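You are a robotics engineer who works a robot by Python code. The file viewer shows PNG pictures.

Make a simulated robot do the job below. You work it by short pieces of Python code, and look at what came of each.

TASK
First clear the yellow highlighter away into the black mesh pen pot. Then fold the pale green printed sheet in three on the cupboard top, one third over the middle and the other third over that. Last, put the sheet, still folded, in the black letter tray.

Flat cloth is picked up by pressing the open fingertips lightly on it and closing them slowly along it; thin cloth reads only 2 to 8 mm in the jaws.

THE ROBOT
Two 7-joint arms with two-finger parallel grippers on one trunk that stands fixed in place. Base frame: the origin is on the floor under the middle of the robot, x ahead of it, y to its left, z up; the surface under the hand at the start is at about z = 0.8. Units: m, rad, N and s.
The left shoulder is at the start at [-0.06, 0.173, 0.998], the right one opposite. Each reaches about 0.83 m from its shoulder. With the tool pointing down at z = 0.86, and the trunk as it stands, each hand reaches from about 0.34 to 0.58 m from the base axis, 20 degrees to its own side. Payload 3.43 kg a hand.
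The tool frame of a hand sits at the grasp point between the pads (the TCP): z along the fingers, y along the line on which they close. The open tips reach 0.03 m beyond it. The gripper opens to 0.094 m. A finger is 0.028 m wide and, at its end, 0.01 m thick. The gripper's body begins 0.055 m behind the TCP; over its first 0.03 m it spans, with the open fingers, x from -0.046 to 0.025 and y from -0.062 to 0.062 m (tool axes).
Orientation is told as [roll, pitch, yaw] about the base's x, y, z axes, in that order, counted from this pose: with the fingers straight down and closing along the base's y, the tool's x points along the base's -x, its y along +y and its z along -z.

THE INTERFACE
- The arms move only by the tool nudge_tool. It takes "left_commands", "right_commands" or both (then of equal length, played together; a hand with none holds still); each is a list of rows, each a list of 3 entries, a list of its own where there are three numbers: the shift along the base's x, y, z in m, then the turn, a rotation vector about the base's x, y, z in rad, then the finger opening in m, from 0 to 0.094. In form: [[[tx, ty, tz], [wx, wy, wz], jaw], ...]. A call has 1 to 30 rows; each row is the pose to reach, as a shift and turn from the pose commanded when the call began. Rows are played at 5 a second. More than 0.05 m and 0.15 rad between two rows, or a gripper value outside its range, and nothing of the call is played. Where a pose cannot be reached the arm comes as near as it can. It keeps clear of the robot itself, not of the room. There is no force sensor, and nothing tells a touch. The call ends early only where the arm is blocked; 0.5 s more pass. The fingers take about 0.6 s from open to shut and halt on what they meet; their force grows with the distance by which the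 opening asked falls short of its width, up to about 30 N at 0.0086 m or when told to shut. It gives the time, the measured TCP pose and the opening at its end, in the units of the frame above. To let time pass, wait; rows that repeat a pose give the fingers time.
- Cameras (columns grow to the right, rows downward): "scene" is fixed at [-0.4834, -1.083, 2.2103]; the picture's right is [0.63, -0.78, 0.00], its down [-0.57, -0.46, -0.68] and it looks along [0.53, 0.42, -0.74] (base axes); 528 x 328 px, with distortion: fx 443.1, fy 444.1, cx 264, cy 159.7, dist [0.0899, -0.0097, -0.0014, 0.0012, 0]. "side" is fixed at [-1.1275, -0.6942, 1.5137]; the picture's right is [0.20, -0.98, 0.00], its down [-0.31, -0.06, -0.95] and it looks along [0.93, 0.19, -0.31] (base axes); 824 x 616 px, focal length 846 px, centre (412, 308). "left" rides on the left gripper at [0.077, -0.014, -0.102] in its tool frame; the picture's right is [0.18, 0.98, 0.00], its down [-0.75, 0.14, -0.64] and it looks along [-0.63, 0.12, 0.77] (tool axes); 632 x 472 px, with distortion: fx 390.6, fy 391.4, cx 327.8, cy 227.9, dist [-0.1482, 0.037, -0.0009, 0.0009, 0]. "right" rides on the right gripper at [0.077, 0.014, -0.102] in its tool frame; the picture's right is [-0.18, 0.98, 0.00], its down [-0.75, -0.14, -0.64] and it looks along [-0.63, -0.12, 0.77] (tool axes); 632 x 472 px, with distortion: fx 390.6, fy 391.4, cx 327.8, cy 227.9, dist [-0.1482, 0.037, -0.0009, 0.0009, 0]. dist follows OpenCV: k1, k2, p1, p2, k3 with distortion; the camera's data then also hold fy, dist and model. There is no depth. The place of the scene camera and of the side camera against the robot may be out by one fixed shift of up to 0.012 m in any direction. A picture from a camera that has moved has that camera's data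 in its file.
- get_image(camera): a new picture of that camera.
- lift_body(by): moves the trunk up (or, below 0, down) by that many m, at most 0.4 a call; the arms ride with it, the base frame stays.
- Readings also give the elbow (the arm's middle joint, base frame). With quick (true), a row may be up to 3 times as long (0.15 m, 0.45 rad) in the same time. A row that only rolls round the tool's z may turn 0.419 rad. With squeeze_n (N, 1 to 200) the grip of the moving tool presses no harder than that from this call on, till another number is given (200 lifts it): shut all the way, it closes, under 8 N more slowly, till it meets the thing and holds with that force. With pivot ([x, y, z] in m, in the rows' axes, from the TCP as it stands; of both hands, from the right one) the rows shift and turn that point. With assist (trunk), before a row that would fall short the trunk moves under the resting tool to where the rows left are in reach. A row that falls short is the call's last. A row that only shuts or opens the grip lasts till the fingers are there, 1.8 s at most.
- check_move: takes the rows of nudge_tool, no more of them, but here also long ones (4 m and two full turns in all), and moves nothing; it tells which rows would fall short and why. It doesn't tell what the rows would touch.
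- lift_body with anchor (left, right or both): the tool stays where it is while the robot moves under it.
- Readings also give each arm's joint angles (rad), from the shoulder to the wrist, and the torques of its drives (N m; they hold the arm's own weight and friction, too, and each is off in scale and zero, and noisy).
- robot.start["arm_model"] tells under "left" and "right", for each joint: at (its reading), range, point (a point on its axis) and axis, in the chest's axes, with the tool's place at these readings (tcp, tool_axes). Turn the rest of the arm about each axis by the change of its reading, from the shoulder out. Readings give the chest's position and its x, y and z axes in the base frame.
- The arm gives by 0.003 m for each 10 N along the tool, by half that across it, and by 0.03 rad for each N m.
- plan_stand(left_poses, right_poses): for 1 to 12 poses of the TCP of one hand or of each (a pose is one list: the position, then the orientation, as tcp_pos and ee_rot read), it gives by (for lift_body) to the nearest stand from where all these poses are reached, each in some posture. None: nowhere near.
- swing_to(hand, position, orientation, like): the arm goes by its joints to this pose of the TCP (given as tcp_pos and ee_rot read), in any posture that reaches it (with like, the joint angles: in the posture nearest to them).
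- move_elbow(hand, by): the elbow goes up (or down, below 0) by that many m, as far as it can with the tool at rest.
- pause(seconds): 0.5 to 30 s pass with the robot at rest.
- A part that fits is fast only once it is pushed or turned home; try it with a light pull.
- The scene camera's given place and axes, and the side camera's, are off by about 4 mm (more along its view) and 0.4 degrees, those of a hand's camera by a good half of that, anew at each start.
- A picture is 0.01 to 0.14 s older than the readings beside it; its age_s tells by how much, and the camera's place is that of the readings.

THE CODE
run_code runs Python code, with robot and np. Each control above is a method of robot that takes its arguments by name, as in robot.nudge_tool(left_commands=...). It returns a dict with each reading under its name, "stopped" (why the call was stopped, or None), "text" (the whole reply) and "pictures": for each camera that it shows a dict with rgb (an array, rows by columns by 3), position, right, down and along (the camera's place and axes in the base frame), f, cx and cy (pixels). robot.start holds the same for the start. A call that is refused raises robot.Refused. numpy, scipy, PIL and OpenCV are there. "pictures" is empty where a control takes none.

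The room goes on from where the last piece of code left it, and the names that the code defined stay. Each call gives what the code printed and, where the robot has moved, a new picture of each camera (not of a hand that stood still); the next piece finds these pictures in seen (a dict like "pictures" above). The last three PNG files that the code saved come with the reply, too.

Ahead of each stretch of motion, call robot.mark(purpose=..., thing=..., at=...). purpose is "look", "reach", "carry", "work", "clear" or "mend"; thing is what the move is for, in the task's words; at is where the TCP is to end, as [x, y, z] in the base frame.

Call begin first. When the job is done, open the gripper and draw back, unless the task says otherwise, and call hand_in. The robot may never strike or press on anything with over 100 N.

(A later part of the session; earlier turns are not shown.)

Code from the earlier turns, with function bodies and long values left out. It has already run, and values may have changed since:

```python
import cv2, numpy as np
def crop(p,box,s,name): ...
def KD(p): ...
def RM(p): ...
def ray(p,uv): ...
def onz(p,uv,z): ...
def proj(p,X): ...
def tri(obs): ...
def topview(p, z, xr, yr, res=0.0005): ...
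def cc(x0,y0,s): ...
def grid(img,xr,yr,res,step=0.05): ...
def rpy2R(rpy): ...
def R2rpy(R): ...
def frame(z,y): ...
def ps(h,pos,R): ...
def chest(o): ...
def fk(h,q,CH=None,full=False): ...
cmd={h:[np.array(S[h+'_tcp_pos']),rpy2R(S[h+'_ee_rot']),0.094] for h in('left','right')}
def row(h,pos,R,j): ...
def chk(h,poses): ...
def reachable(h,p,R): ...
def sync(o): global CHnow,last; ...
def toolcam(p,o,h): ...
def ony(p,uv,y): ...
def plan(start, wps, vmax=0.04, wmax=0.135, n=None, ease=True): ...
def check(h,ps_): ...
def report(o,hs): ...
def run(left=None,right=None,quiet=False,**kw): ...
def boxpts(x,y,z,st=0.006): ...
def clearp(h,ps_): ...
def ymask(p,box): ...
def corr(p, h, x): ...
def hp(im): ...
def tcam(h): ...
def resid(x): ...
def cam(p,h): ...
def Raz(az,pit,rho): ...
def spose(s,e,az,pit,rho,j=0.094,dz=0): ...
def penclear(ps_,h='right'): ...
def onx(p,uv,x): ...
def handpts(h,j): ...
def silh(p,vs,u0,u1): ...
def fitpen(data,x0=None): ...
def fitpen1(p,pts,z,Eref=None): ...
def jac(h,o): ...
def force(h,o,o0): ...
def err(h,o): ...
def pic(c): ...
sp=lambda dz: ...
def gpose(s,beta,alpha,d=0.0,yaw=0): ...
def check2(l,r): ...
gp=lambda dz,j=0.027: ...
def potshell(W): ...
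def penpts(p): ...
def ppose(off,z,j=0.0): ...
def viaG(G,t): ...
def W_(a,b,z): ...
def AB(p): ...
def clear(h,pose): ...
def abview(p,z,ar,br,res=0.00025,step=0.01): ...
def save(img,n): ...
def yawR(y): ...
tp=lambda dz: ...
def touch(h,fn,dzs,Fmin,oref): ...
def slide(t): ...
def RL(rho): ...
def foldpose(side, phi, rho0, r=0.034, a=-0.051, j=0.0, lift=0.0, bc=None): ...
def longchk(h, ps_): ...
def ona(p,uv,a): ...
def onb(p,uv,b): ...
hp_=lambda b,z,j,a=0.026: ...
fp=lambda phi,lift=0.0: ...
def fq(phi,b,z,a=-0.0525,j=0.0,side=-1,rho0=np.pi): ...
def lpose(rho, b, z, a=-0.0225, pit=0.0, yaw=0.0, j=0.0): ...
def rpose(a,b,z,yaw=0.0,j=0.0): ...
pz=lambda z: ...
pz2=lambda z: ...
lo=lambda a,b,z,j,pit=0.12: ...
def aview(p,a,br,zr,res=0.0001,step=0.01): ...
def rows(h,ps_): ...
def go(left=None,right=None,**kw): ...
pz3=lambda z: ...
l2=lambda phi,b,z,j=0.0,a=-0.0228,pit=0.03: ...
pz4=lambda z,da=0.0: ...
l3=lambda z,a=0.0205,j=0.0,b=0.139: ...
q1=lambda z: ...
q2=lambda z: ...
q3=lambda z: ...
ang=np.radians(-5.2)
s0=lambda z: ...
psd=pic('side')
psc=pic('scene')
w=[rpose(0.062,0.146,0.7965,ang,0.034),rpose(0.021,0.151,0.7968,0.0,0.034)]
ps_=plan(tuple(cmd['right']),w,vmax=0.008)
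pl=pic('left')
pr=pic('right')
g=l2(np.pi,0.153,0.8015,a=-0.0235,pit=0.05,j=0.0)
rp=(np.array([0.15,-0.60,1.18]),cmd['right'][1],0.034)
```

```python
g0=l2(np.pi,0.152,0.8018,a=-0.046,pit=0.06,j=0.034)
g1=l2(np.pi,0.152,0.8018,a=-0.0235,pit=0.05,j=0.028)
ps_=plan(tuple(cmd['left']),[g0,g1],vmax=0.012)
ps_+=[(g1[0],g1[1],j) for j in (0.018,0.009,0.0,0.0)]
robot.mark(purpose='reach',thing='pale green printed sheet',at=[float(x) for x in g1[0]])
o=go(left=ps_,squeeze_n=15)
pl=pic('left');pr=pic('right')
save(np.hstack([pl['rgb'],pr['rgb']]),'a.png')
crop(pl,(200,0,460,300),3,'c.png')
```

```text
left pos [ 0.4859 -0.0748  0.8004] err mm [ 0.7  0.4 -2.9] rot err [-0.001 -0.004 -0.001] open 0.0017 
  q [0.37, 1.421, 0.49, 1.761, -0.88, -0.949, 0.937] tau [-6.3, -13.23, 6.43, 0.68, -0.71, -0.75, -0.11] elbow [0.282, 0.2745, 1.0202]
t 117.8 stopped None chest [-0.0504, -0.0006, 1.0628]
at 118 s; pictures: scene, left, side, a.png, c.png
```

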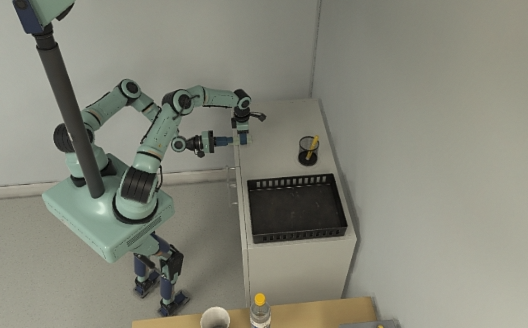

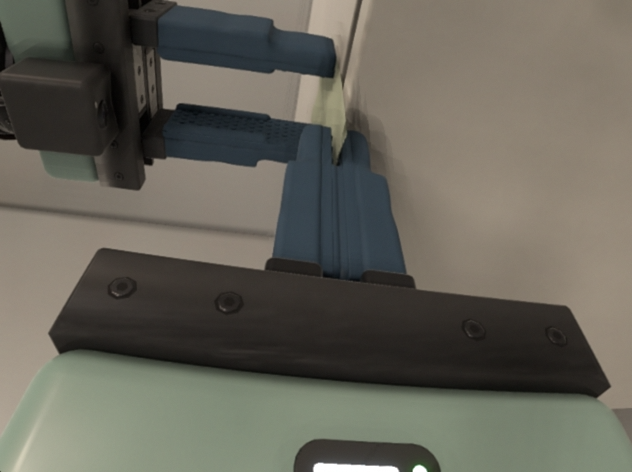

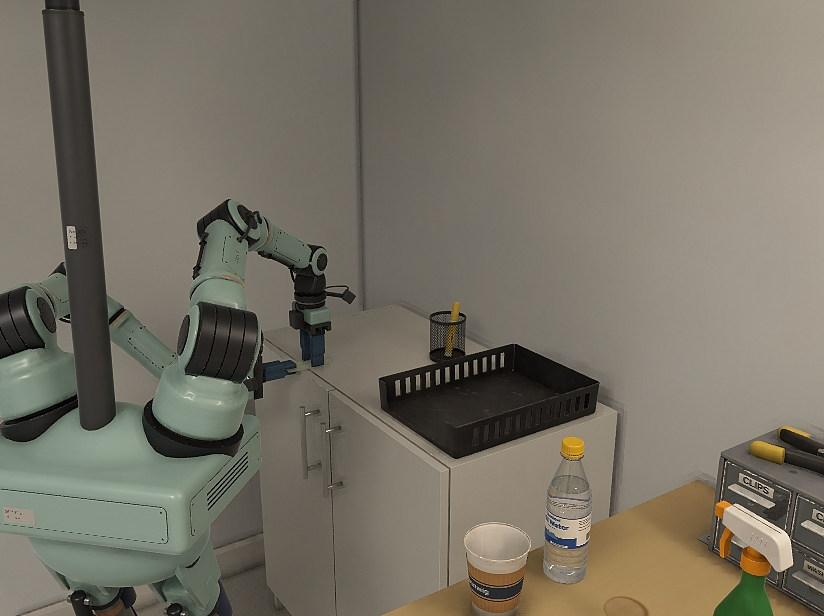

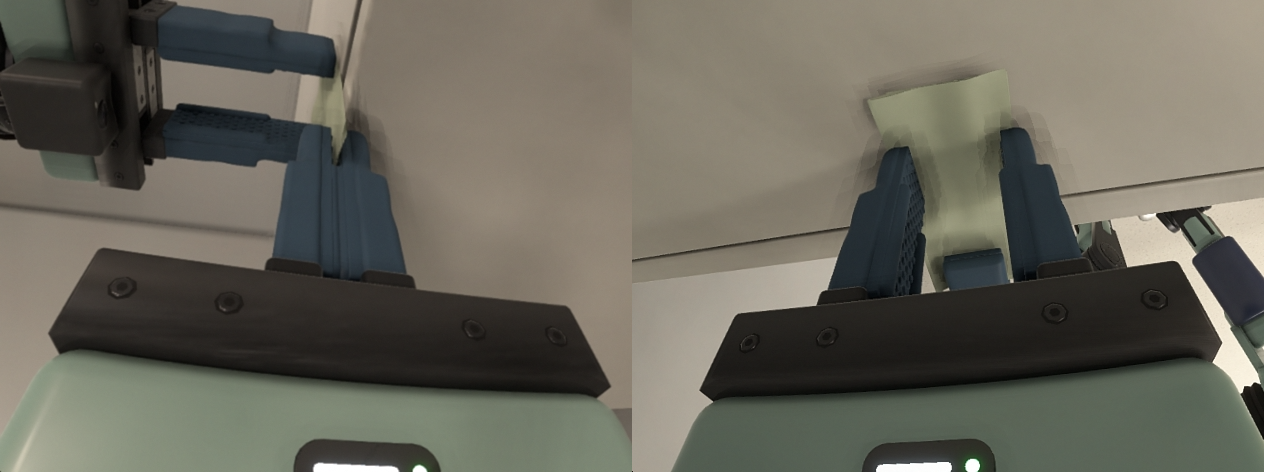

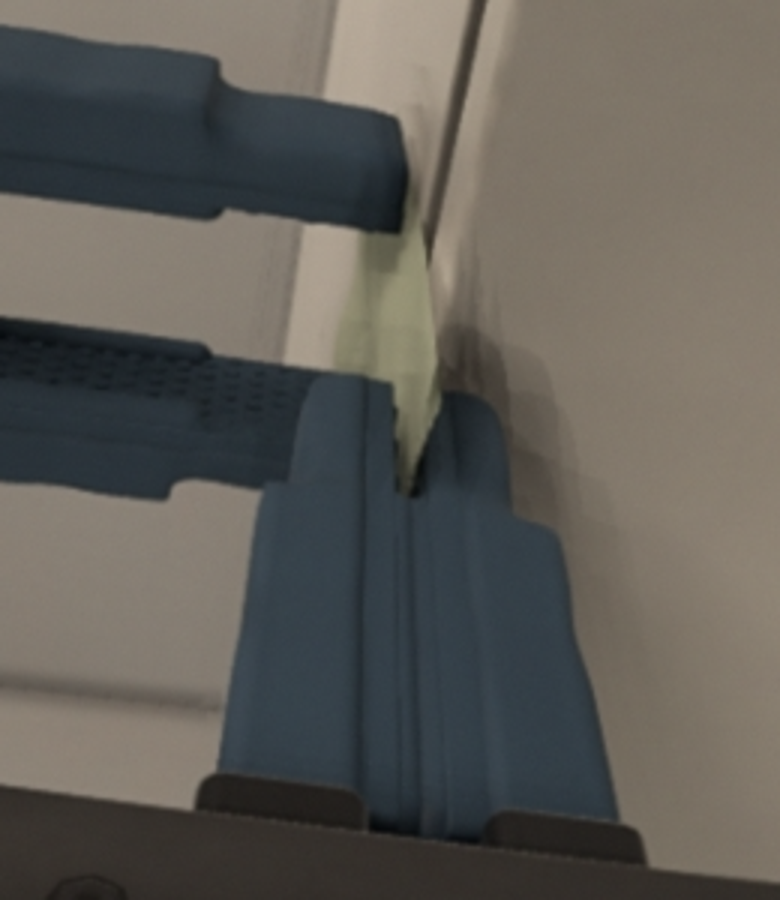

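```python
from scipy.spatial import cKDTree
Rw=[rpose(0.021,0.151,0.825,0,0.034),rpose(0.05,0.07,0.93,0,0.034),rpose(0.13,-0.16,1.02,-0.1,0.034),rpose(0.22,-0.45,1.03,-0.35,0.034)]
Rp=plan(tuple(cmd['right']),Rw,vmax=0.046)
Lw=[l2(np.pi,0.150,0.825,a=-0.022,pit=0.05),lpose(np.pi,0.08,0.895,a=0.02,pit=0.16,yaw=0.015),lpose(np.pi,-0.115,0.935,a=0.09,pit=0.36),lpose(np.pi,-0.245,0.90,a=0.13,pit=0.52,yaw=-0.0)]
Lp=plan(tuple(cmd['left']),Lw,vmax=0.03)
Lp=[tuple(cmd['left'])]*6+Lp
print(len(Rp),len(Lp))
N=max(len(Rp),len(Lp));Rq=Rp+[Rp[-1]]*(N-len(Rp));Lq=Lp+[Lp[-1]]*(N-len(Lp))
def wp(h,p):
    F,B=handpts(h,p[2]);return np.vstack([F,B])@p[1].T+p[0]
for i,(l,r) in enumerate(zip(Lq,Rq)):
    d=cKDTree(wp('left',l)).query(wp('right',r))[0].min()
    far=AB(l[0]+0.112*l[1][:,2])
    print(i,round(d,3),AB(l[0]+0.03*l[1][:,2]).round(3),'far',far.round(3),clear('left',l) and {k:round(float(v),3) for k,v in clear('left',l).items()})
print(clearp('right',Rp[2:]))
print(check2(Lq,Rq))
```

```text
18 25
0 0.031 [-0.024  0.152  0.802] far [0.058 0.154 0.798] {'potf': 0.297, 'trayf': 0.276, 'topf': 0.005, 'hdlf': 0.087, 'potb': 0.371, 'trayb': 0.242, 'topb': 0.09, 'hdlb': 0.083}
1 0.058 [-0.024  0.152  0.802] far [0.058 0.154 0.798] {'potf': 0.297, 'trayf': 0.276, 'topf': 0.005, 'hdlf': 0.087, 'potb': 0.371, 'trayb': 0.242, 'topb': 0.09, 'hdlb': 0.083}
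2 0.094 [-0.024  0.152  0.802] far [0.058 0.154 0.798] {'potf': 0.297, 'trayf': 0.276, 'topf': 0.005, 'hdlf': 0.087, 'potb': 0.371, 'trayb': 0.242, 'topb': 0.09, 'hdlb': 0.083}
3 0.13 [-0.024  0.152  0.802] far [0.058 0.154 0.798] {'potf': 0.297, 'trayf': 0.276, 'topf': 0.005, 'hdlf': 0.087, 'potb': 0.371, 'trayb': 0.242, 'topb': 0.09, 'hdlb': 0.083}
4 0.164 [-0.024  0.152  0.802] far [0.058 0.154 0.798] {'potf': 0.297, 'trayf': 0.276, 'topf': 0.005, 'hdlf': 0.087, 'potb': 0.371, 'trayb': 0.242, 'topb': 0.09, 'hdlb': 0.083}
5 0.202 [-0.024  0.152  0.802] far [0.058 0.154 0.798] {'potf': 0.297, 'trayf': 0.276, 'topf': 0.005, 'hdlf': 0.087, 'potb': 0.371, 'trayb': 0.242, 'topb': 0.09, 'hdlb': 0.083}
6 0.232 [-0.023  0.151  0.816] far [0.059 0.153 0.812] {'potf': 0.296, 'trayf': 0.275, 'topf': 0.008, 'hdlf': 0.09, 'potb': 0.37, 'trayb': 0.241, 'topb': 0.09, 'hdlb': 0.086}
7 0.254 [-0.019  0.145  0.839] far [0.063 0.147 0.834] {'potf': 0.29, 'trayf': 0.269, 'topf': 0.029, 'hdlf': 0.097, 'potb': 0.363, 'trayb': 0.234, 'topb': 0.088, 'hdlb': 0.081}
8 0.269 [-0.009  0.13   0.86 ] far [0.073 0.131 0.852] {'potf': 0.275, 'trayf': 0.252, 'topf': 0.05, 'hdlf': 0.101, 'potb': 0.349, 'trayb': 0.217, 'topb': 0.081, 'hdlb': 0.073}
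9 0.273 [0.004 0.109 0.878] far [0.085 0.11  0.868] {'potf': 0.257, 'trayf': 0.23, 'topf': 0.067, 'hdlf': 0.107, 'potb': 0.333, 'trayb': 0.195, 'topb': 0.075, 'hdlb': 0.071}
10 0.278 [0.016 0.087 0.892] far [0.097 0.088 0.88 ] {'potf': 0.238, 'trayf': 0.208, 'topf': 0.081, 'hdlf': 0.115, 'potb': 0.317, 'trayb': 0.173, 'topb': 0.073, 'hdlb': 0.077}
11 0.288 [0.027 0.066 0.901] far [0.108 0.067 0.886] {'potf': 0.224, 'trayf': 0.187, 'topf': 0.091, 'hdlf': 0.123, 'potb': 0.305, 'trayb': 0.155, 'topb': 0.074, 'hdlb': 0.087}
12 0.299 [0.037 0.043 0.909] far [0.117 0.044 0.892] {'potf': 0.212, 'trayf': 0.166, 'topf': 0.099, 'hdlf': 0.131, 'potb': 0.294, 'trayb': 0.139, 'topb': 0.077, 'hdlb': 0.098}
13 0.308 [0.046 0.018 0.917] far [0.126 0.019 0.898] {'potf': 0.202, 'trayf': 0.143, 'topf': 0.107, 'hdlf': 0.139, 'potb': 0.286, 'trayb': 0.126, 'topb': 0.082, 'hdlb': 0.108}
14 0.317 [ 0.056 -0.008  0.923] far [ 0.135 -0.007  0.902] {'potf': 0.194, 'trayf': 0.121, 'topf': 0.113, 'hdlf': 0.146, 'potb': 0.278, 'trayb': 0.118, 'topb': 0.088, 'hdlb': 0.117}
15 0.326 [ 0.064 -0.034  0.928] far [ 0.143 -0.034  0.906] {'potf': 0.188, 'trayf': 0.1, 'topf': 0.119, 'hdlf': 0.151, 'potb': 0.271, 'trayb': 0.099, 'topb': 0.094, 'hdlb': 0.125}
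16 0.328 [ 0.073 -0.062  0.932] far [ 0.151 -0.061  0.908] {'potf': 0.185, 'trayf': 0.081, 'topf': 0.123, 'hdlf': 0.155, 'potb': 0.264, 'trayb': 0.078, 'topb': 0.099, 'hdlb': 0.131}
17 0.315 [ 0.081 -0.088  0.935] far [ 0.159 -0.088  0.908] {'potf': 0.186, 'trayf': 0.066, 'topf': 0.125, 'hdlf': 0.159, 'potb': 0.259, 'trayb': 0.062, 'topb': 0.104, 'hdlb': 0.136}
18 0.29 [ 0.09  -0.114  0.935] far [ 0.167 -0.114  0.906] {'potf': 0.19, 'trayf': 0.059, 'topf': 0.126, 'hdlf': 0.165, 'potb': 0.257, 'trayb': 0.055, 'topb': 0.107, 'hdlb': 0.143}
19 0.266 [ 0.098 -0.14   0.933] far [ 0.174 -0.14   0.902] {'potf': 0.195, 'trayf': 0.057, 'topf': 0.124, 'hdlf': 0.172, 'potb': 0.255, 'trayb': 0.051, 'topb': 0.108, 'hdlb': 0.152}
20 0.245 [ 0.106 -0.165  0.928] far [ 0.181 -0.165  0.894] {'potf': 0.204, 'trayf': 0.052, 'topf': 0.119, 'hdlf': 0.181, 'potb': 0.256, 'trayb': 0.045, 'topb': 0.106, 'hdlb': 0.163}
21 0.226 [ 0.114 -0.191  0.921] far [ 0.188 -0.191  0.885] {'potf': 0.215, 'trayf': 0.045, 'topf': 0.112, 'hdlf': 0.191, 'potb': 0.258, 'trayb': 0.039, 'topb': 0.102, 'hdlb': 0.174}
22 0.209 [ 0.122 -0.217  0.912] far [ 0.194 -0.217  0.874] {'potf': 0.228, 'trayf': 0.036, 'topf': 0.103, 'hdlf': 0.202, 'potb': 0.263, 'trayb': 0.031, 'topb': 0.097, 'hdlb': 0.188}
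23 0.195 [ 0.127 -0.236  0.904] far [ 0.199 -0.236  0.864] {'potf': 0.24, 'trayf': 0.028, 'topf': 0.095, 'hdlf': 0.212, 'potb': 0.267, 'trayb': 0.024, 'topb': 0.091, 'hdlb': 0.199}
24 0.189 [ 0.13  -0.245  0.9  ] far [ 0.201 -0.245  0.859] {'potf': 0.245, 'trayf': 0.024, 'topf': 0.091, 'hdlf': 0.217, 'potb': 0.27, 'trayb': 0.021, 'topb': 0.088, 'hdlb': 0.204}
{'potf': 0.1716, 'trayf': 0.1389, 'topf': 0.0948, 'hdlf': 0.1312, 'potb': 0.1662, 'trayb': 0.2018, 'topb': 0.1798, 'hdlb': 0.2119}
every row is in reach
at 118 s; pictures: scene, side
```

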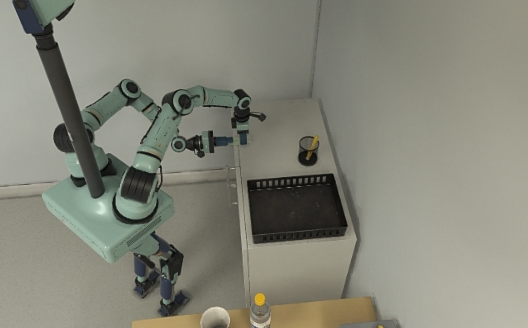

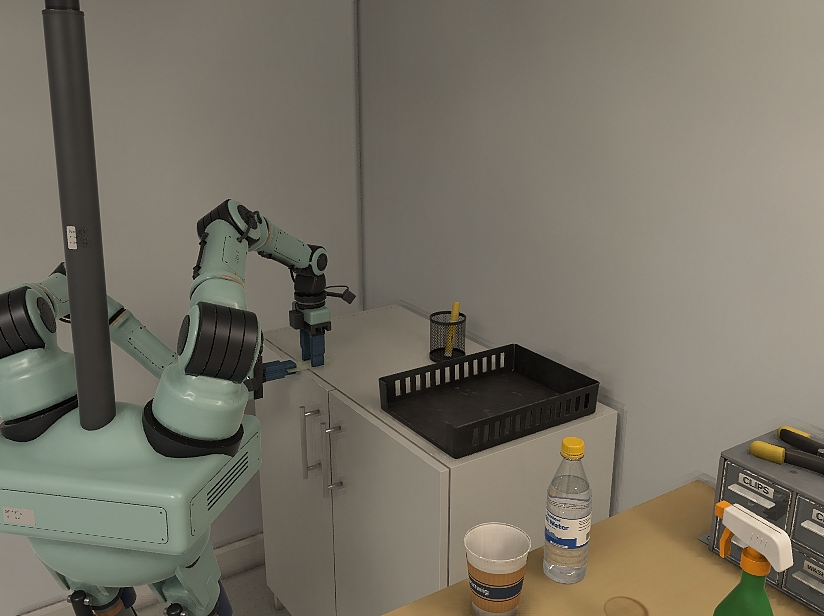

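```python
Rw=[rpose(0.021,0.151,0.825,0,0.034),rpose(0.05,0.07,0.93,-0.05,0.05),rpose(0.13,-0.16,1.01,-0.35,0.075),rpose(0.24,-0.46,1.00,-0.85,0.094)]
Rp=plan(tuple(cmd['right']),Rw,vmax=0.046)
Lw=[l2(np.pi,0.150,0.825,a=-0.022,pit=0.05),lpose(np.pi,0.075,0.905,a=0.02,pit=0.16,yaw=0.015),lpose(np.pi,-0.125,0.952,a=0.09,pit=0.36),lpose(np.pi,-0.245,0.905,a=0.13,pit=0.52,yaw=-0.0)]
Lp=plan(tuple(cmd['left']),Lw,vmax=0.03)
Lp=[tuple(cmd['left'])]*4+Lp
N=max(len(Rp),len(Lp));Rq=Rp+[Rp[-1]]*(N-len(Rp));Lq=Lp+[Lp[-1]]*(N-len(Lp))
dm=[cKDTree(wp('left',l)).query(wp('right',r))[0].min() for l,r in zip(Lq,Rq)]
print(N,np.round(dm,2));print(clearp('right',Rp[2:]),clearp('left',Lp[6:]))
print('max a of right hand',max(AB(wp('right',r))[:,0].max() for r in Rp))
c=check2(Lq,Rq);print(c)
if c.startswith('every') and min(dm[4:])>0.1:
    robot.mark(purpose='carry',thing='pale green printed sheet',at=[float(x) for x in Lw[-1][0]])
    o=run(left=Lq,right=Rq)
    pl=pic('left');pr=pic('right')
    save(np.hstack([pl['rgb'],pr['rgb']]),'a.png')
```

```text
23 [0.03 0.06 0.09 0.12 0.14 0.15 0.16 0.17 0.18 0.2  0.21 0.22 0.23 0.24
 0.25 0.26 0.27 0.27 0.25 0.23 0.21 0.2  0.19]
{'potf': 0.1622, 'trayf': 0.129, 'topf': 0.092, 'hdlf': 0.1281, 'potb': 0.1661, 'trayb': 0.1984, 'topb': 0.177, 'hdlb': 0.2091} {'potf': 0.1925, 'trayf': 0.0293, 'topf': 0.0528, 'hdlf': 0.1035, 'potb': 0.2642, 'trayb': 0.0264, 'topb': 0.0781, 'hdlb': 0.0752}
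max a of right hand 0.3158030685616036
right hand would fall short: row 18, 19, 20, 21, 22, 23 (row 18: the arm is stretched; short by 0.005 m and 0.0 rad; no clear posture reaches the last pose from here; it does with the tool turned by [-0.401, -0.349, 0.0] rad about the base axes; with assist the robot looks for a place from which the rows are in reach)
at 118 s; pictures: scene, side
```

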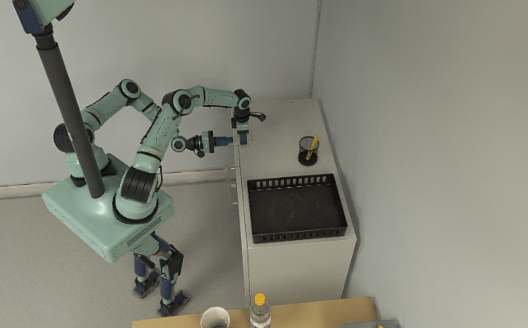

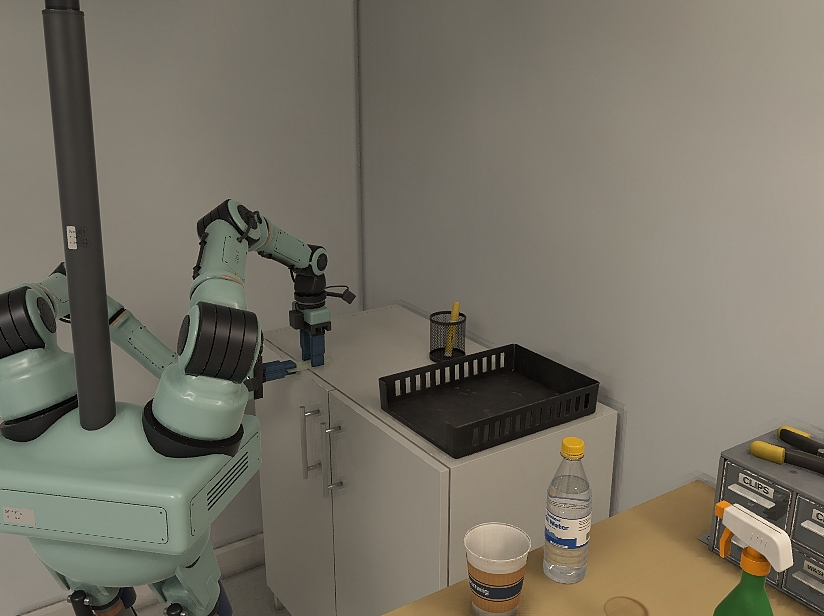

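```python
Rw=[rpose(0.021,0.151,0.825,0,0.034),rpose(0.05,0.07,0.93,-0.05,0.05),rpose(0.13,-0.16,1.01,-0.4,0.075),rpose(0.205,-0.46,1.00,-1.0,0.094)]
Rp=plan(tuple(cmd['right']),Rw,vmax=0.046)
N=max(len(Rp),len(Lp));Rq=Rp+[Rp[-1]]*(N-len(Rp));Lq=Lp+[Lp[-1]]*(N-len(Lp))
dm=[cKDTree(wp('left',l)).query(wp('right',r))[0].min() for l,r in zip(Lq,Rq)]
print(N,np.round(dm,2));print(clearp('right',Rp[2:]))
print('wrist dist',np.linalg.norm(Rw[-1][0]-0.205*Rw[-1][1][:,2]-np.array([-0.02,-0.173,1.06])))
c=check2(Lq,Rq);print(c)
if c.startswith('every') and min(dm[4:])>0.1:
    robot.mark(purpose='carry',thing='pale green printed sheet',at=[float(x) for x in Lw[-1][0]])
    o=run(left=Lq,right=Rq)
    pl=pic('left');pr=pic('right')
    save(np.hstack([pl['rgb'],pr['rgb']]),'a.png')
```

```text
23 [0.03 0.06 0.1  0.13 0.15 0.16 0.18 0.19 0.2  0.21 0.23 0.24 0.25 0.25
 0.26 0.27 0.27 0.25 0.23 0.2  0.18 0.17 0.17]
{'potf': 0.1604, 'trayf': 0.1299, 'topf': 0.0958, 'hdlf': 0.1308, 'potb': 0.1666, 'trayb': 0.1987, 'topb': 0.1807, 'hdlb': 0.2128}
wrist dist 0.6035417803787575
every row is in reach
left pos [ 0.3185 -0.4642  0.9183] err mm [ 2.2  2.6 -1.6] rot err [-0.004 -0.009  0.005] open 0.0019 
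  q [-0.806, 1.491, 0.623, 1.168, 0.864, -0.803, 0.131] tau [-5.55, -18.5, 5.64, -3.77, -0.67, 0.13, -0.16] elbow [0.1946, -0.0603, 1.1298]
right pos [ 0.2366 -0.6906  1.0314] err mm [ 0.9 -0.4  1.4] rot err [-0.002 -0.001  0.004] open 0.0939 
  q [0.609, 0.801, -1.332, 0.742, -2.269, -1.627, 0.367] tau [-3.16, -11.98, -4.25, -3.33, 0.23, -0.18, 0.13] elbow [0.1672, -0.3996, 1.1971]
t 122.9 stopped None chest [-0.0492, 0.0014, 1.0636]
at 123 s; pictures: scene, right, left, side, a.png
```

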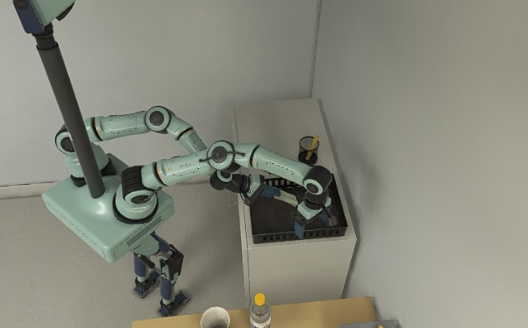

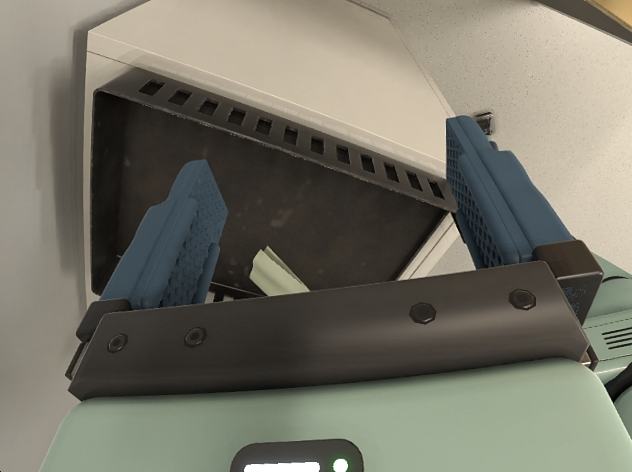

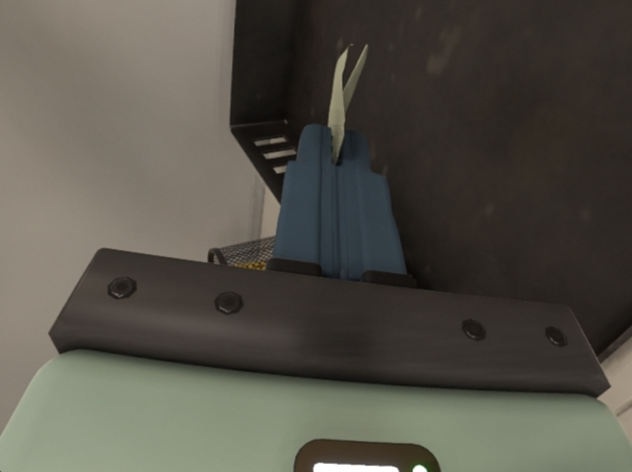

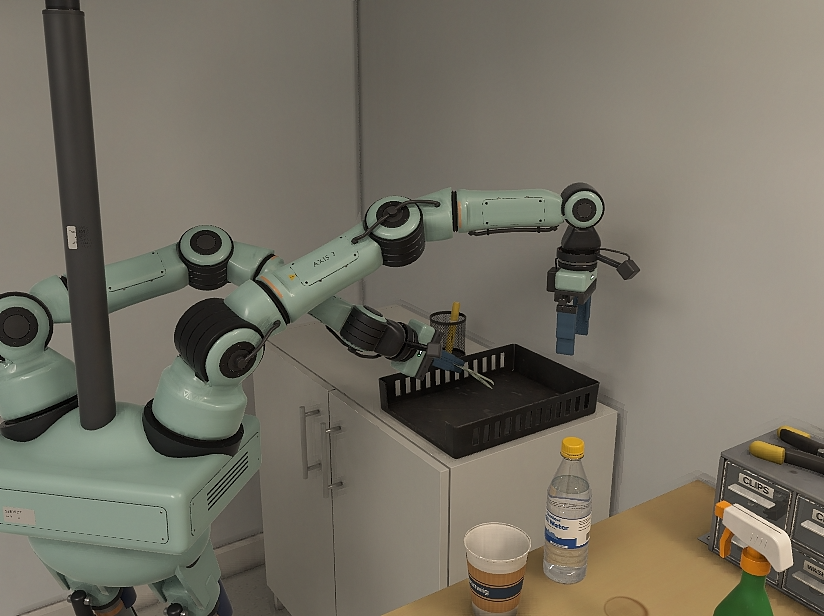

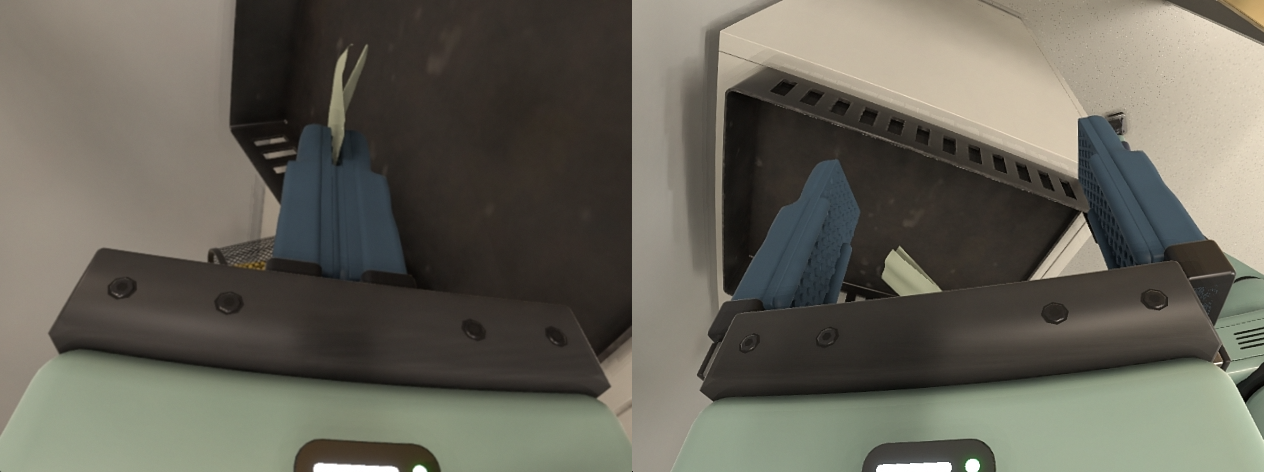

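```python
psd=pic('side')
crop(pl,(290,20,410,180),6,'a.png');crop(pr,(220,200,480,320),4.5,'b.png');crop(psd,(360,320,540,470),6,'c.png')
```

```text
at 123 s; pictures: a.png, b.png, c.png
```

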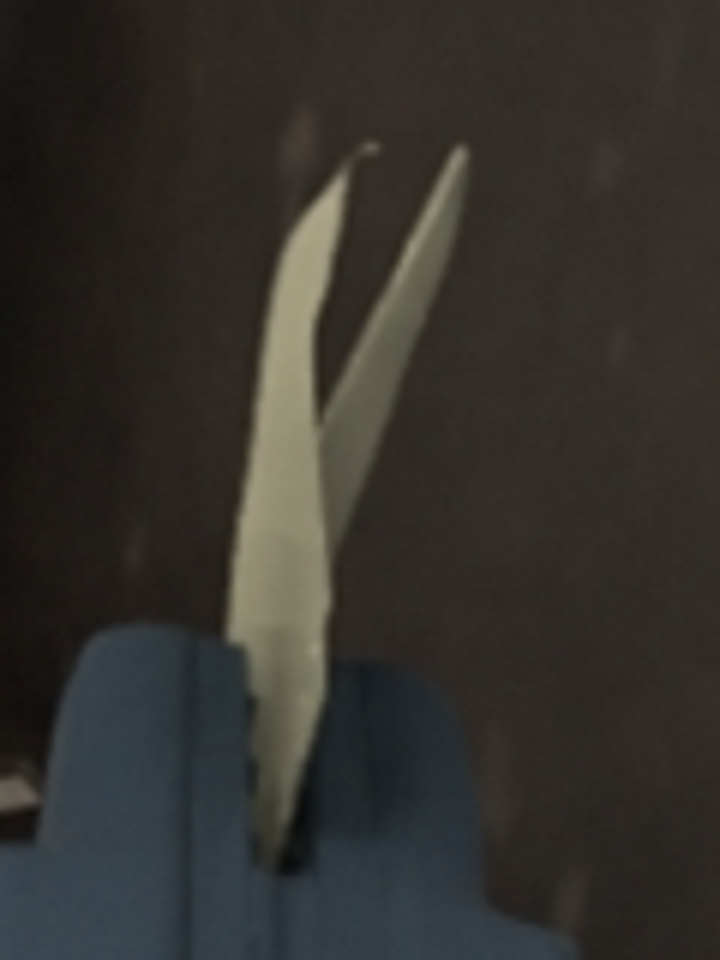

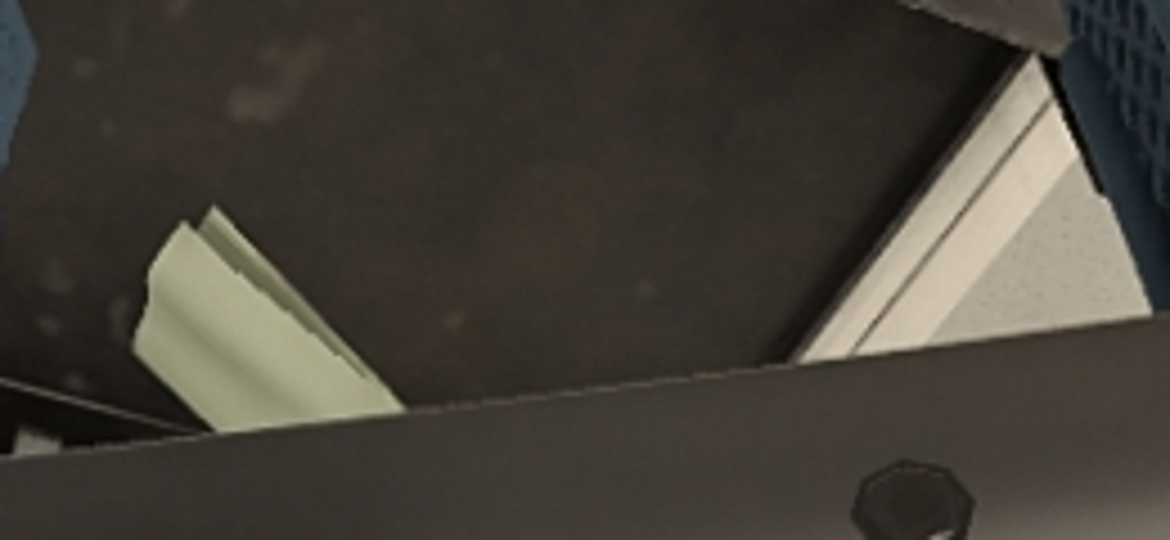

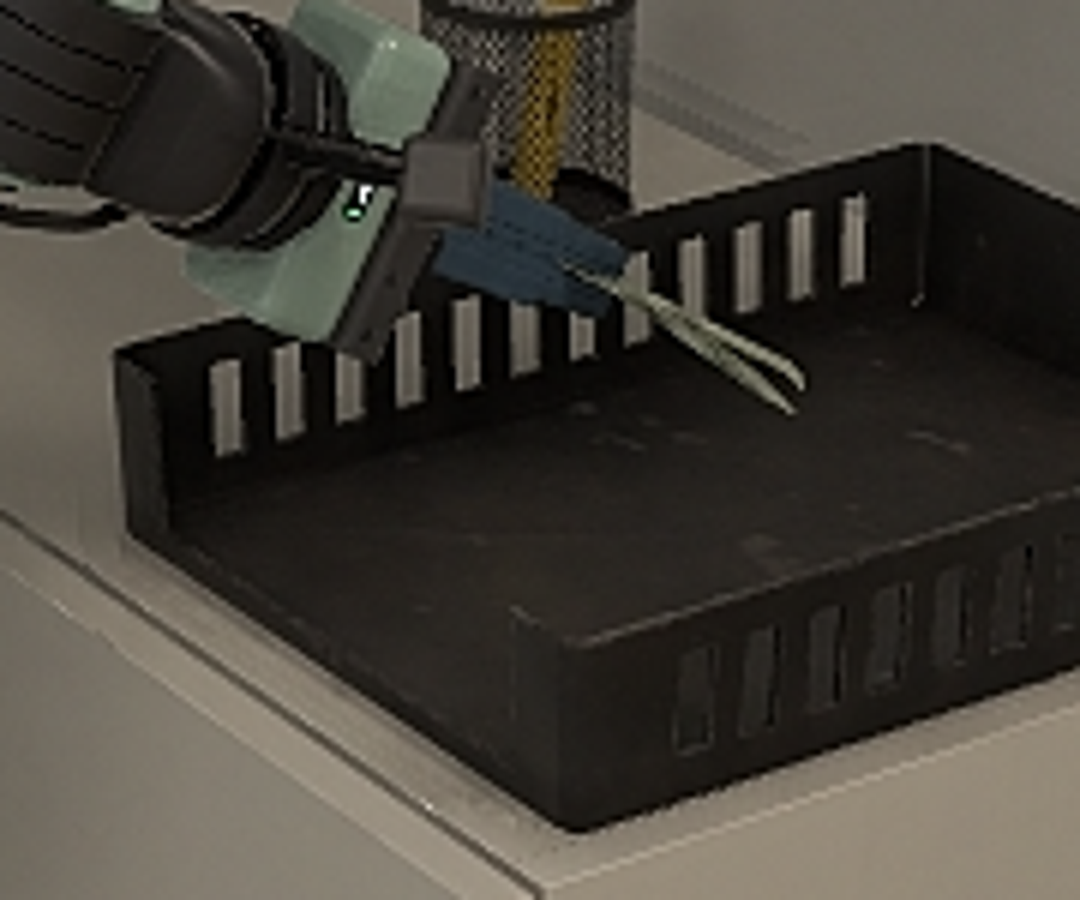

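```python
X,e=tri([(pl,(367,44.5)),(pr,(267.3,245.6))]);print('low corner',AB(X).round(4),e)
X2,e=tri([(pl,(352.5,44.5)),(pr,(261,249.3))]);print('flap corner',AB(X2).round(4),e)
crop(pl,(400,20,480,100),6,'a.png')
X3,e=tri([(pl,(434,66)),(pr,(277.2,222.2))]);print('spot',AB(X3).round(4),e)
P=np.array(last['left_tcp_pos']);Rm=rpy2R(last['left_ee_rot']);print('tips',AB(P+0.03*Rm[:,2]).round(4),'corner in tool',((X-P)@Rm).round(4))
print('lip top',onb(psd,(360+300/6,320+628/6),-0.25),ona(psd,(360+300/6,320+628/6),0.028),ona(psd,(360+300/6,320+660/6),0.026))
```

```text
low corner [ 0.1924 -0.2685  0.8493] [0.0005, 0.0005]
flap corner [ 0.1976 -0.2666  0.8547] [0.0004, 0.0004]
spot [ 0.1854 -0.2615  0.8022] [0.0016, 0.0016]
tips [ 0.1299 -0.2415  0.9036] corner in tool [0.0275 0.0169 0.111 ]
lip top [ 0.0202 -0.25    0.8237] [ 0.028  -0.2382  0.8168] [ 0.026  -0.2412  0.8077]
at 123 s; pictures: a.png
```

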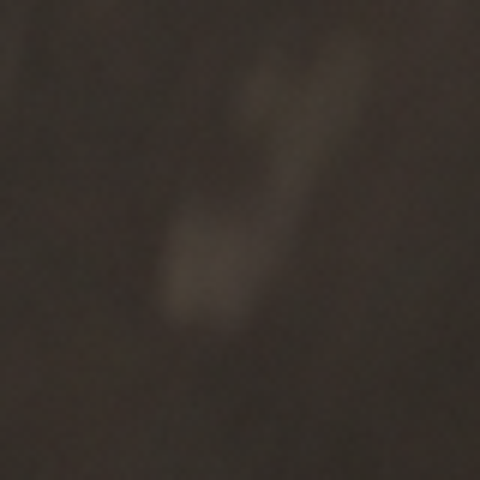

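```python
def lp_low(al,zl,pit,j,b=-0.247): return lpose(np.pi,b,zl+j/2*np.cos(pit),a=al+j/2*np.sin(pit),pit=pit,j=j)
S0=lp_low(0.148,0.845,0.56,0.0)
S=[lp_low(0.133,0.8235,0.62,0.036),lp_low(0.112,0.819,0.78,0.05),lp_low(0.090,0.820,0.90,0.06)]
def trayclear(p):
    a,b,z=AB(wp('left',p)).T
    box=lambda ar,br,zt:np.linalg.norm(np.maximum(np.stack([np.maximum(ar[0]-a,a-ar[1]),np.maximum(br[0]-b,b-br[1]),z-zt],1),0),axis=1).min()
    return dict(floor=box((-0.018,0.42),(-0.6,0.3),0.803),lip=box((0.024,0.032),(-0.384,-0.134),0.817),lw=box((0.024,0.37),(-0.14,-0.132),0.868),rw=box((0.024,0.37),(-0.386,-0.378),0.868),
       lr=box((0.024,0.032),(-0.165,-0.132),0.868),rr=box((0.024,0.032),(-0.386,-0.352),0.868))
D=plan(tuple(cmd['left']),[S0],vmax=0.014)
Rel=plan(S0,S,vmax=0.012,wmax=0.08)
for nm,P_ in(('down',D),('rel',Rel)):
    cs=[trayclear(p) for p in P_];print(nm,len(P_),{k:round(min(c[k] for c in cs),4) for k in cs[0]})
c=check('left',D+Rel);print(c)
if c.startswith('every'):
    robot.mark(purpose='carry',thing='pale green printed sheet',at=[float(x) for x in S0[0]])
    o=run(left=D)
    pl=pic('left');pr=pic('right');psd=pic('side')
    crop(pl,(260,0,460,200),4,'a.png');crop(pr,(200,180,480,320),4,'b.png');crop(psd,(360,320,540,470),6,'c.png')
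```

```text
down 7 {'floor': np.float64(0.0335), 'lip': np.float64(0.0234), 'lw': np.float64(0.0609), 'rw': np.float64(0.0419), 'lr': np.float64(0.038), 'rr': np.float64(0.0349)}
rel 7 {'floor': np.float64(0.0091), 'lip': np.float64(0.0213), 'lw': np.float64(0.061), 'rw': np.float64(0.0411), 'lr': np.float64(0.0377), 'rr': np.float64(0.0339)}
every row is in reach
left pos [ 0.3304 -0.4808  0.8601] err mm [ 2.4  0.5 -0.8] rot err [-0.007 -0.004  0.003] open 0.0019 
  q [-0.836, 1.656, 0.597, 0.942, 0.887, -0.705, 0.068] tau [-5.29, -19.46, 4.49, -3.64, -0.74, 0.13, -0.07] elbow [0.1839, -0.0813, 1.0754]
t 124.7 stopped None chest [-0.0492, 0.0013, 1.0636]
at 125 s; pictures: scene, left, side, a.png, b.png, c.png
```

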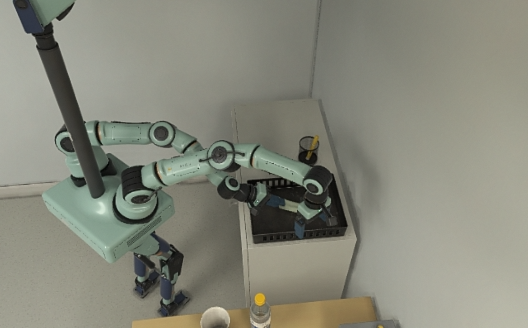

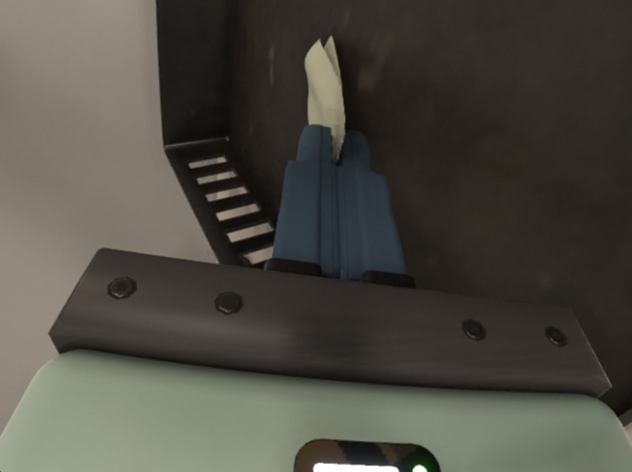

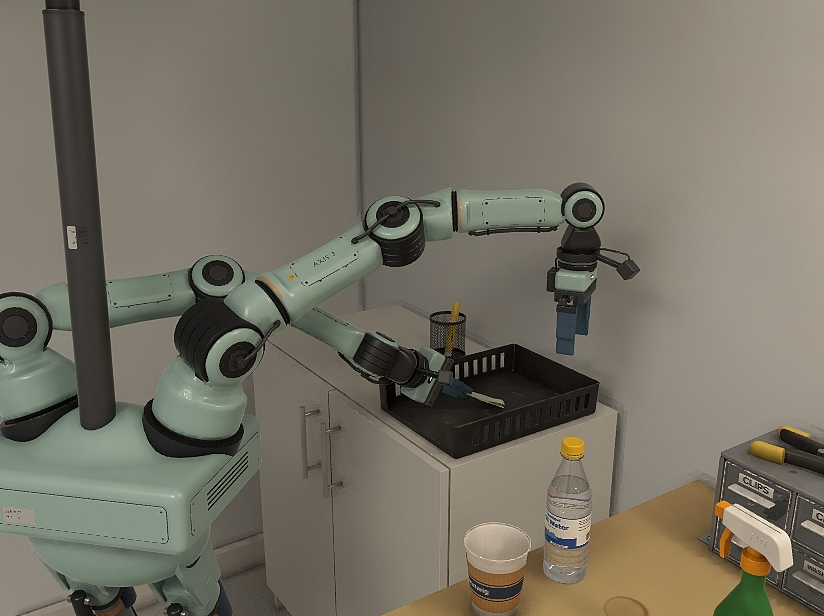

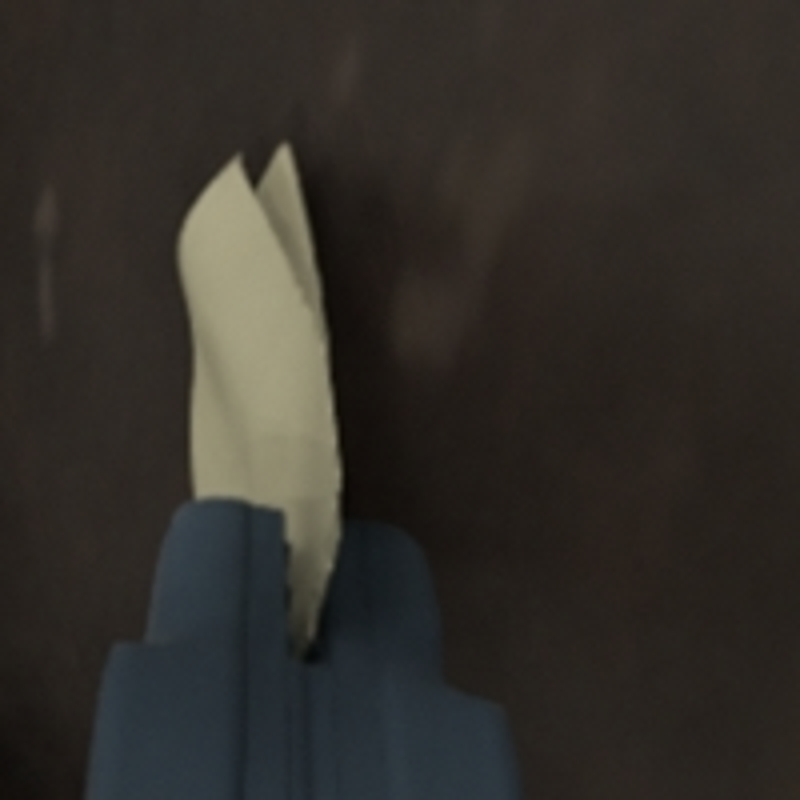

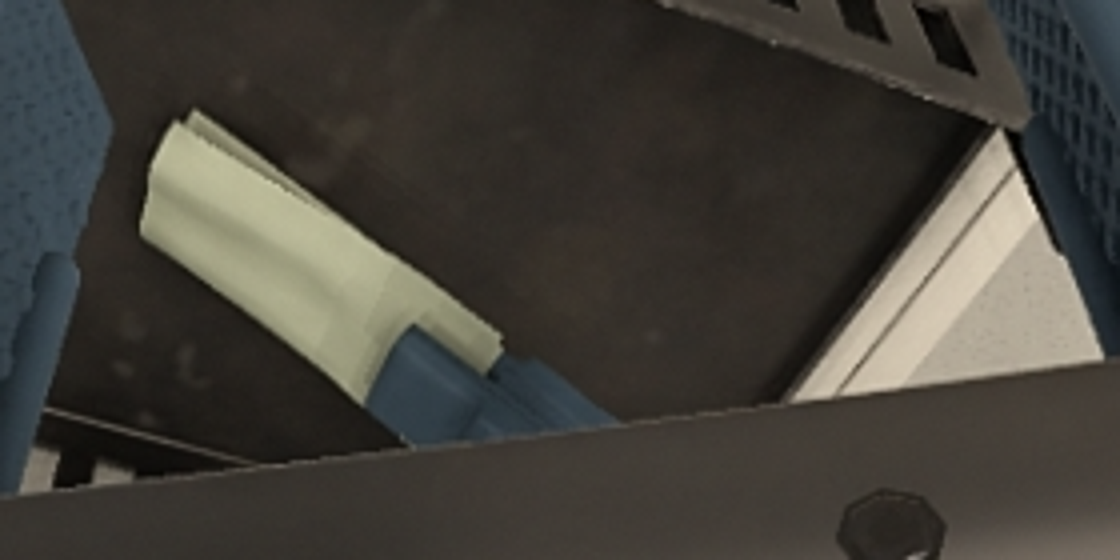

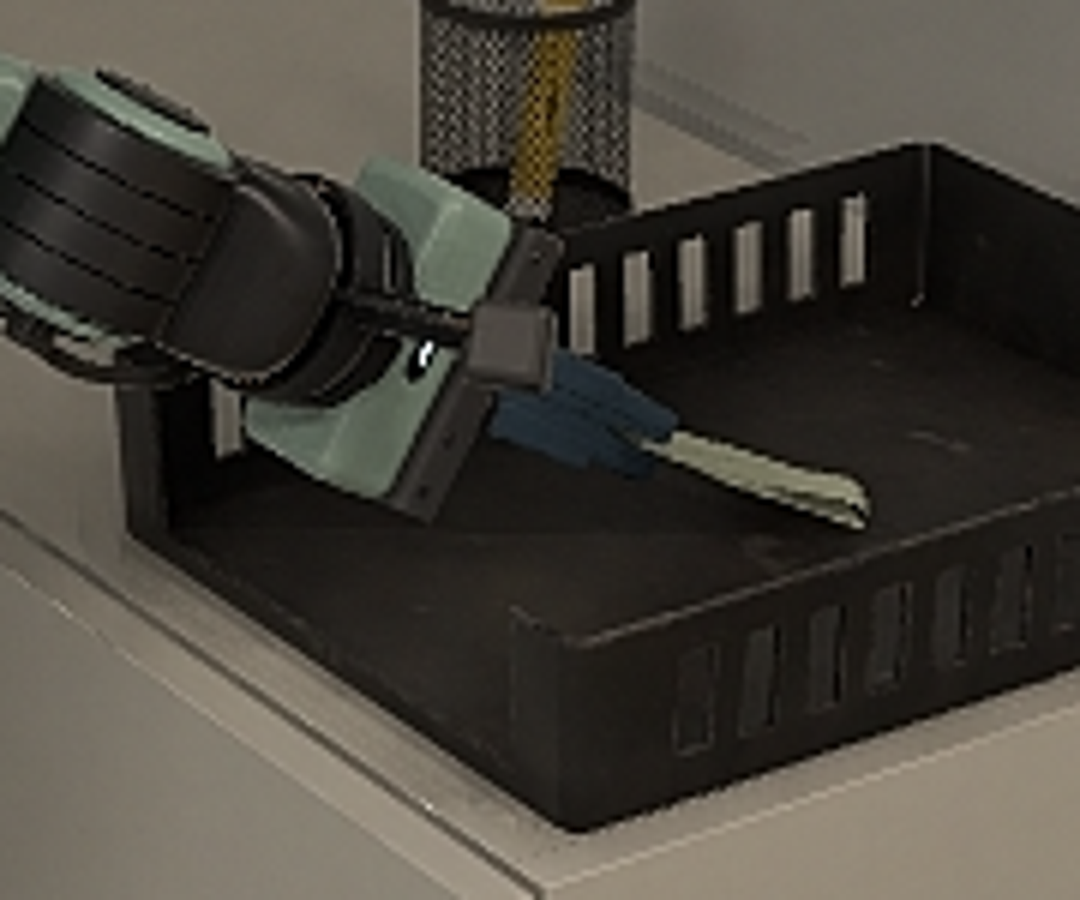

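```python
X,e=tri([(pl,(260+287/4,143/4)),(pr,(200+194/4,180+110/4))]);print('low corner',AB(X).round(4),e)
dz=float(np.clip(X[2]-0.0055-0.803,0,0.005));print(dz)
S=[lp_low(0.133,0.8235+dz,0.62,0.036),lp_low(0.112,0.819+dz,0.78,0.05),lp_low(0.090,0.820+dz,0.90,0.06)]
Rel=plan(tuple(cmd['left']),S,vmax=0.010,wmax=0.06)
for p in Rel: print(AB(p[0]+0.03*p[1][:,2]+p[2]/2*p[1][:,1]).round(4),round(p[2],3),round(trayclear(p)['floor'],4))
robot.mark(purpose='clear',thing='pale green printed sheet',at=[float(x) for x in S[-1][0]])
o=go(left=Rel,squeeze_n=200)
pl=pic('left');pr=pic('right');psd=pic('side')
crop(pl,(160,0,500,300),3,'a.png');crop(pr,(200,180,480,320),4,'b.png');crop(psd,(360,320,540,470),6,'c.png')
```

```text
low corner [ 0.2201 -0.2718  0.8041] [0.0007, 0.0007]
0.0
[ 0.1428 -0.247   0.8361] 0.013 0.0248
[ 0.1321 -0.247   0.8231] 0.037 0.012
[ 0.1257 -0.247   0.8211] 0.041 0.0103
[ 0.1187 -0.247   0.8197] 0.046 0.0093
[ 0.1108 -0.247   0.8189] 0.051 0.0089
[ 0.1015 -0.247   0.819 ] 0.055 0.0093
[ 0.0938 -0.247   0.8196] 0.058 0.0102
[ 0.09  -0.247  0.82 ] 0.06 0.0108
left pos [ 0.3097 -0.4598  0.8611] err mm [ 1.3  1.9 -1. ] rot err [-0.001 -0.007 -0.   ] open 0.0599 
  q [-0.833, 1.644, 0.759, 0.836, 1.433, -0.866, -0.513] tau [-4.97, -19.81, 5.24, -3.05, -0.45, 0.61, -0.17] elbow [0.1796, -0.0768, 1.0834]
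t 126.9 stopped None chest [-0.0492, 0.0013, 1.0636]
at 127 s; pictures: scene, left, side, a.png, b.png, c.png
```

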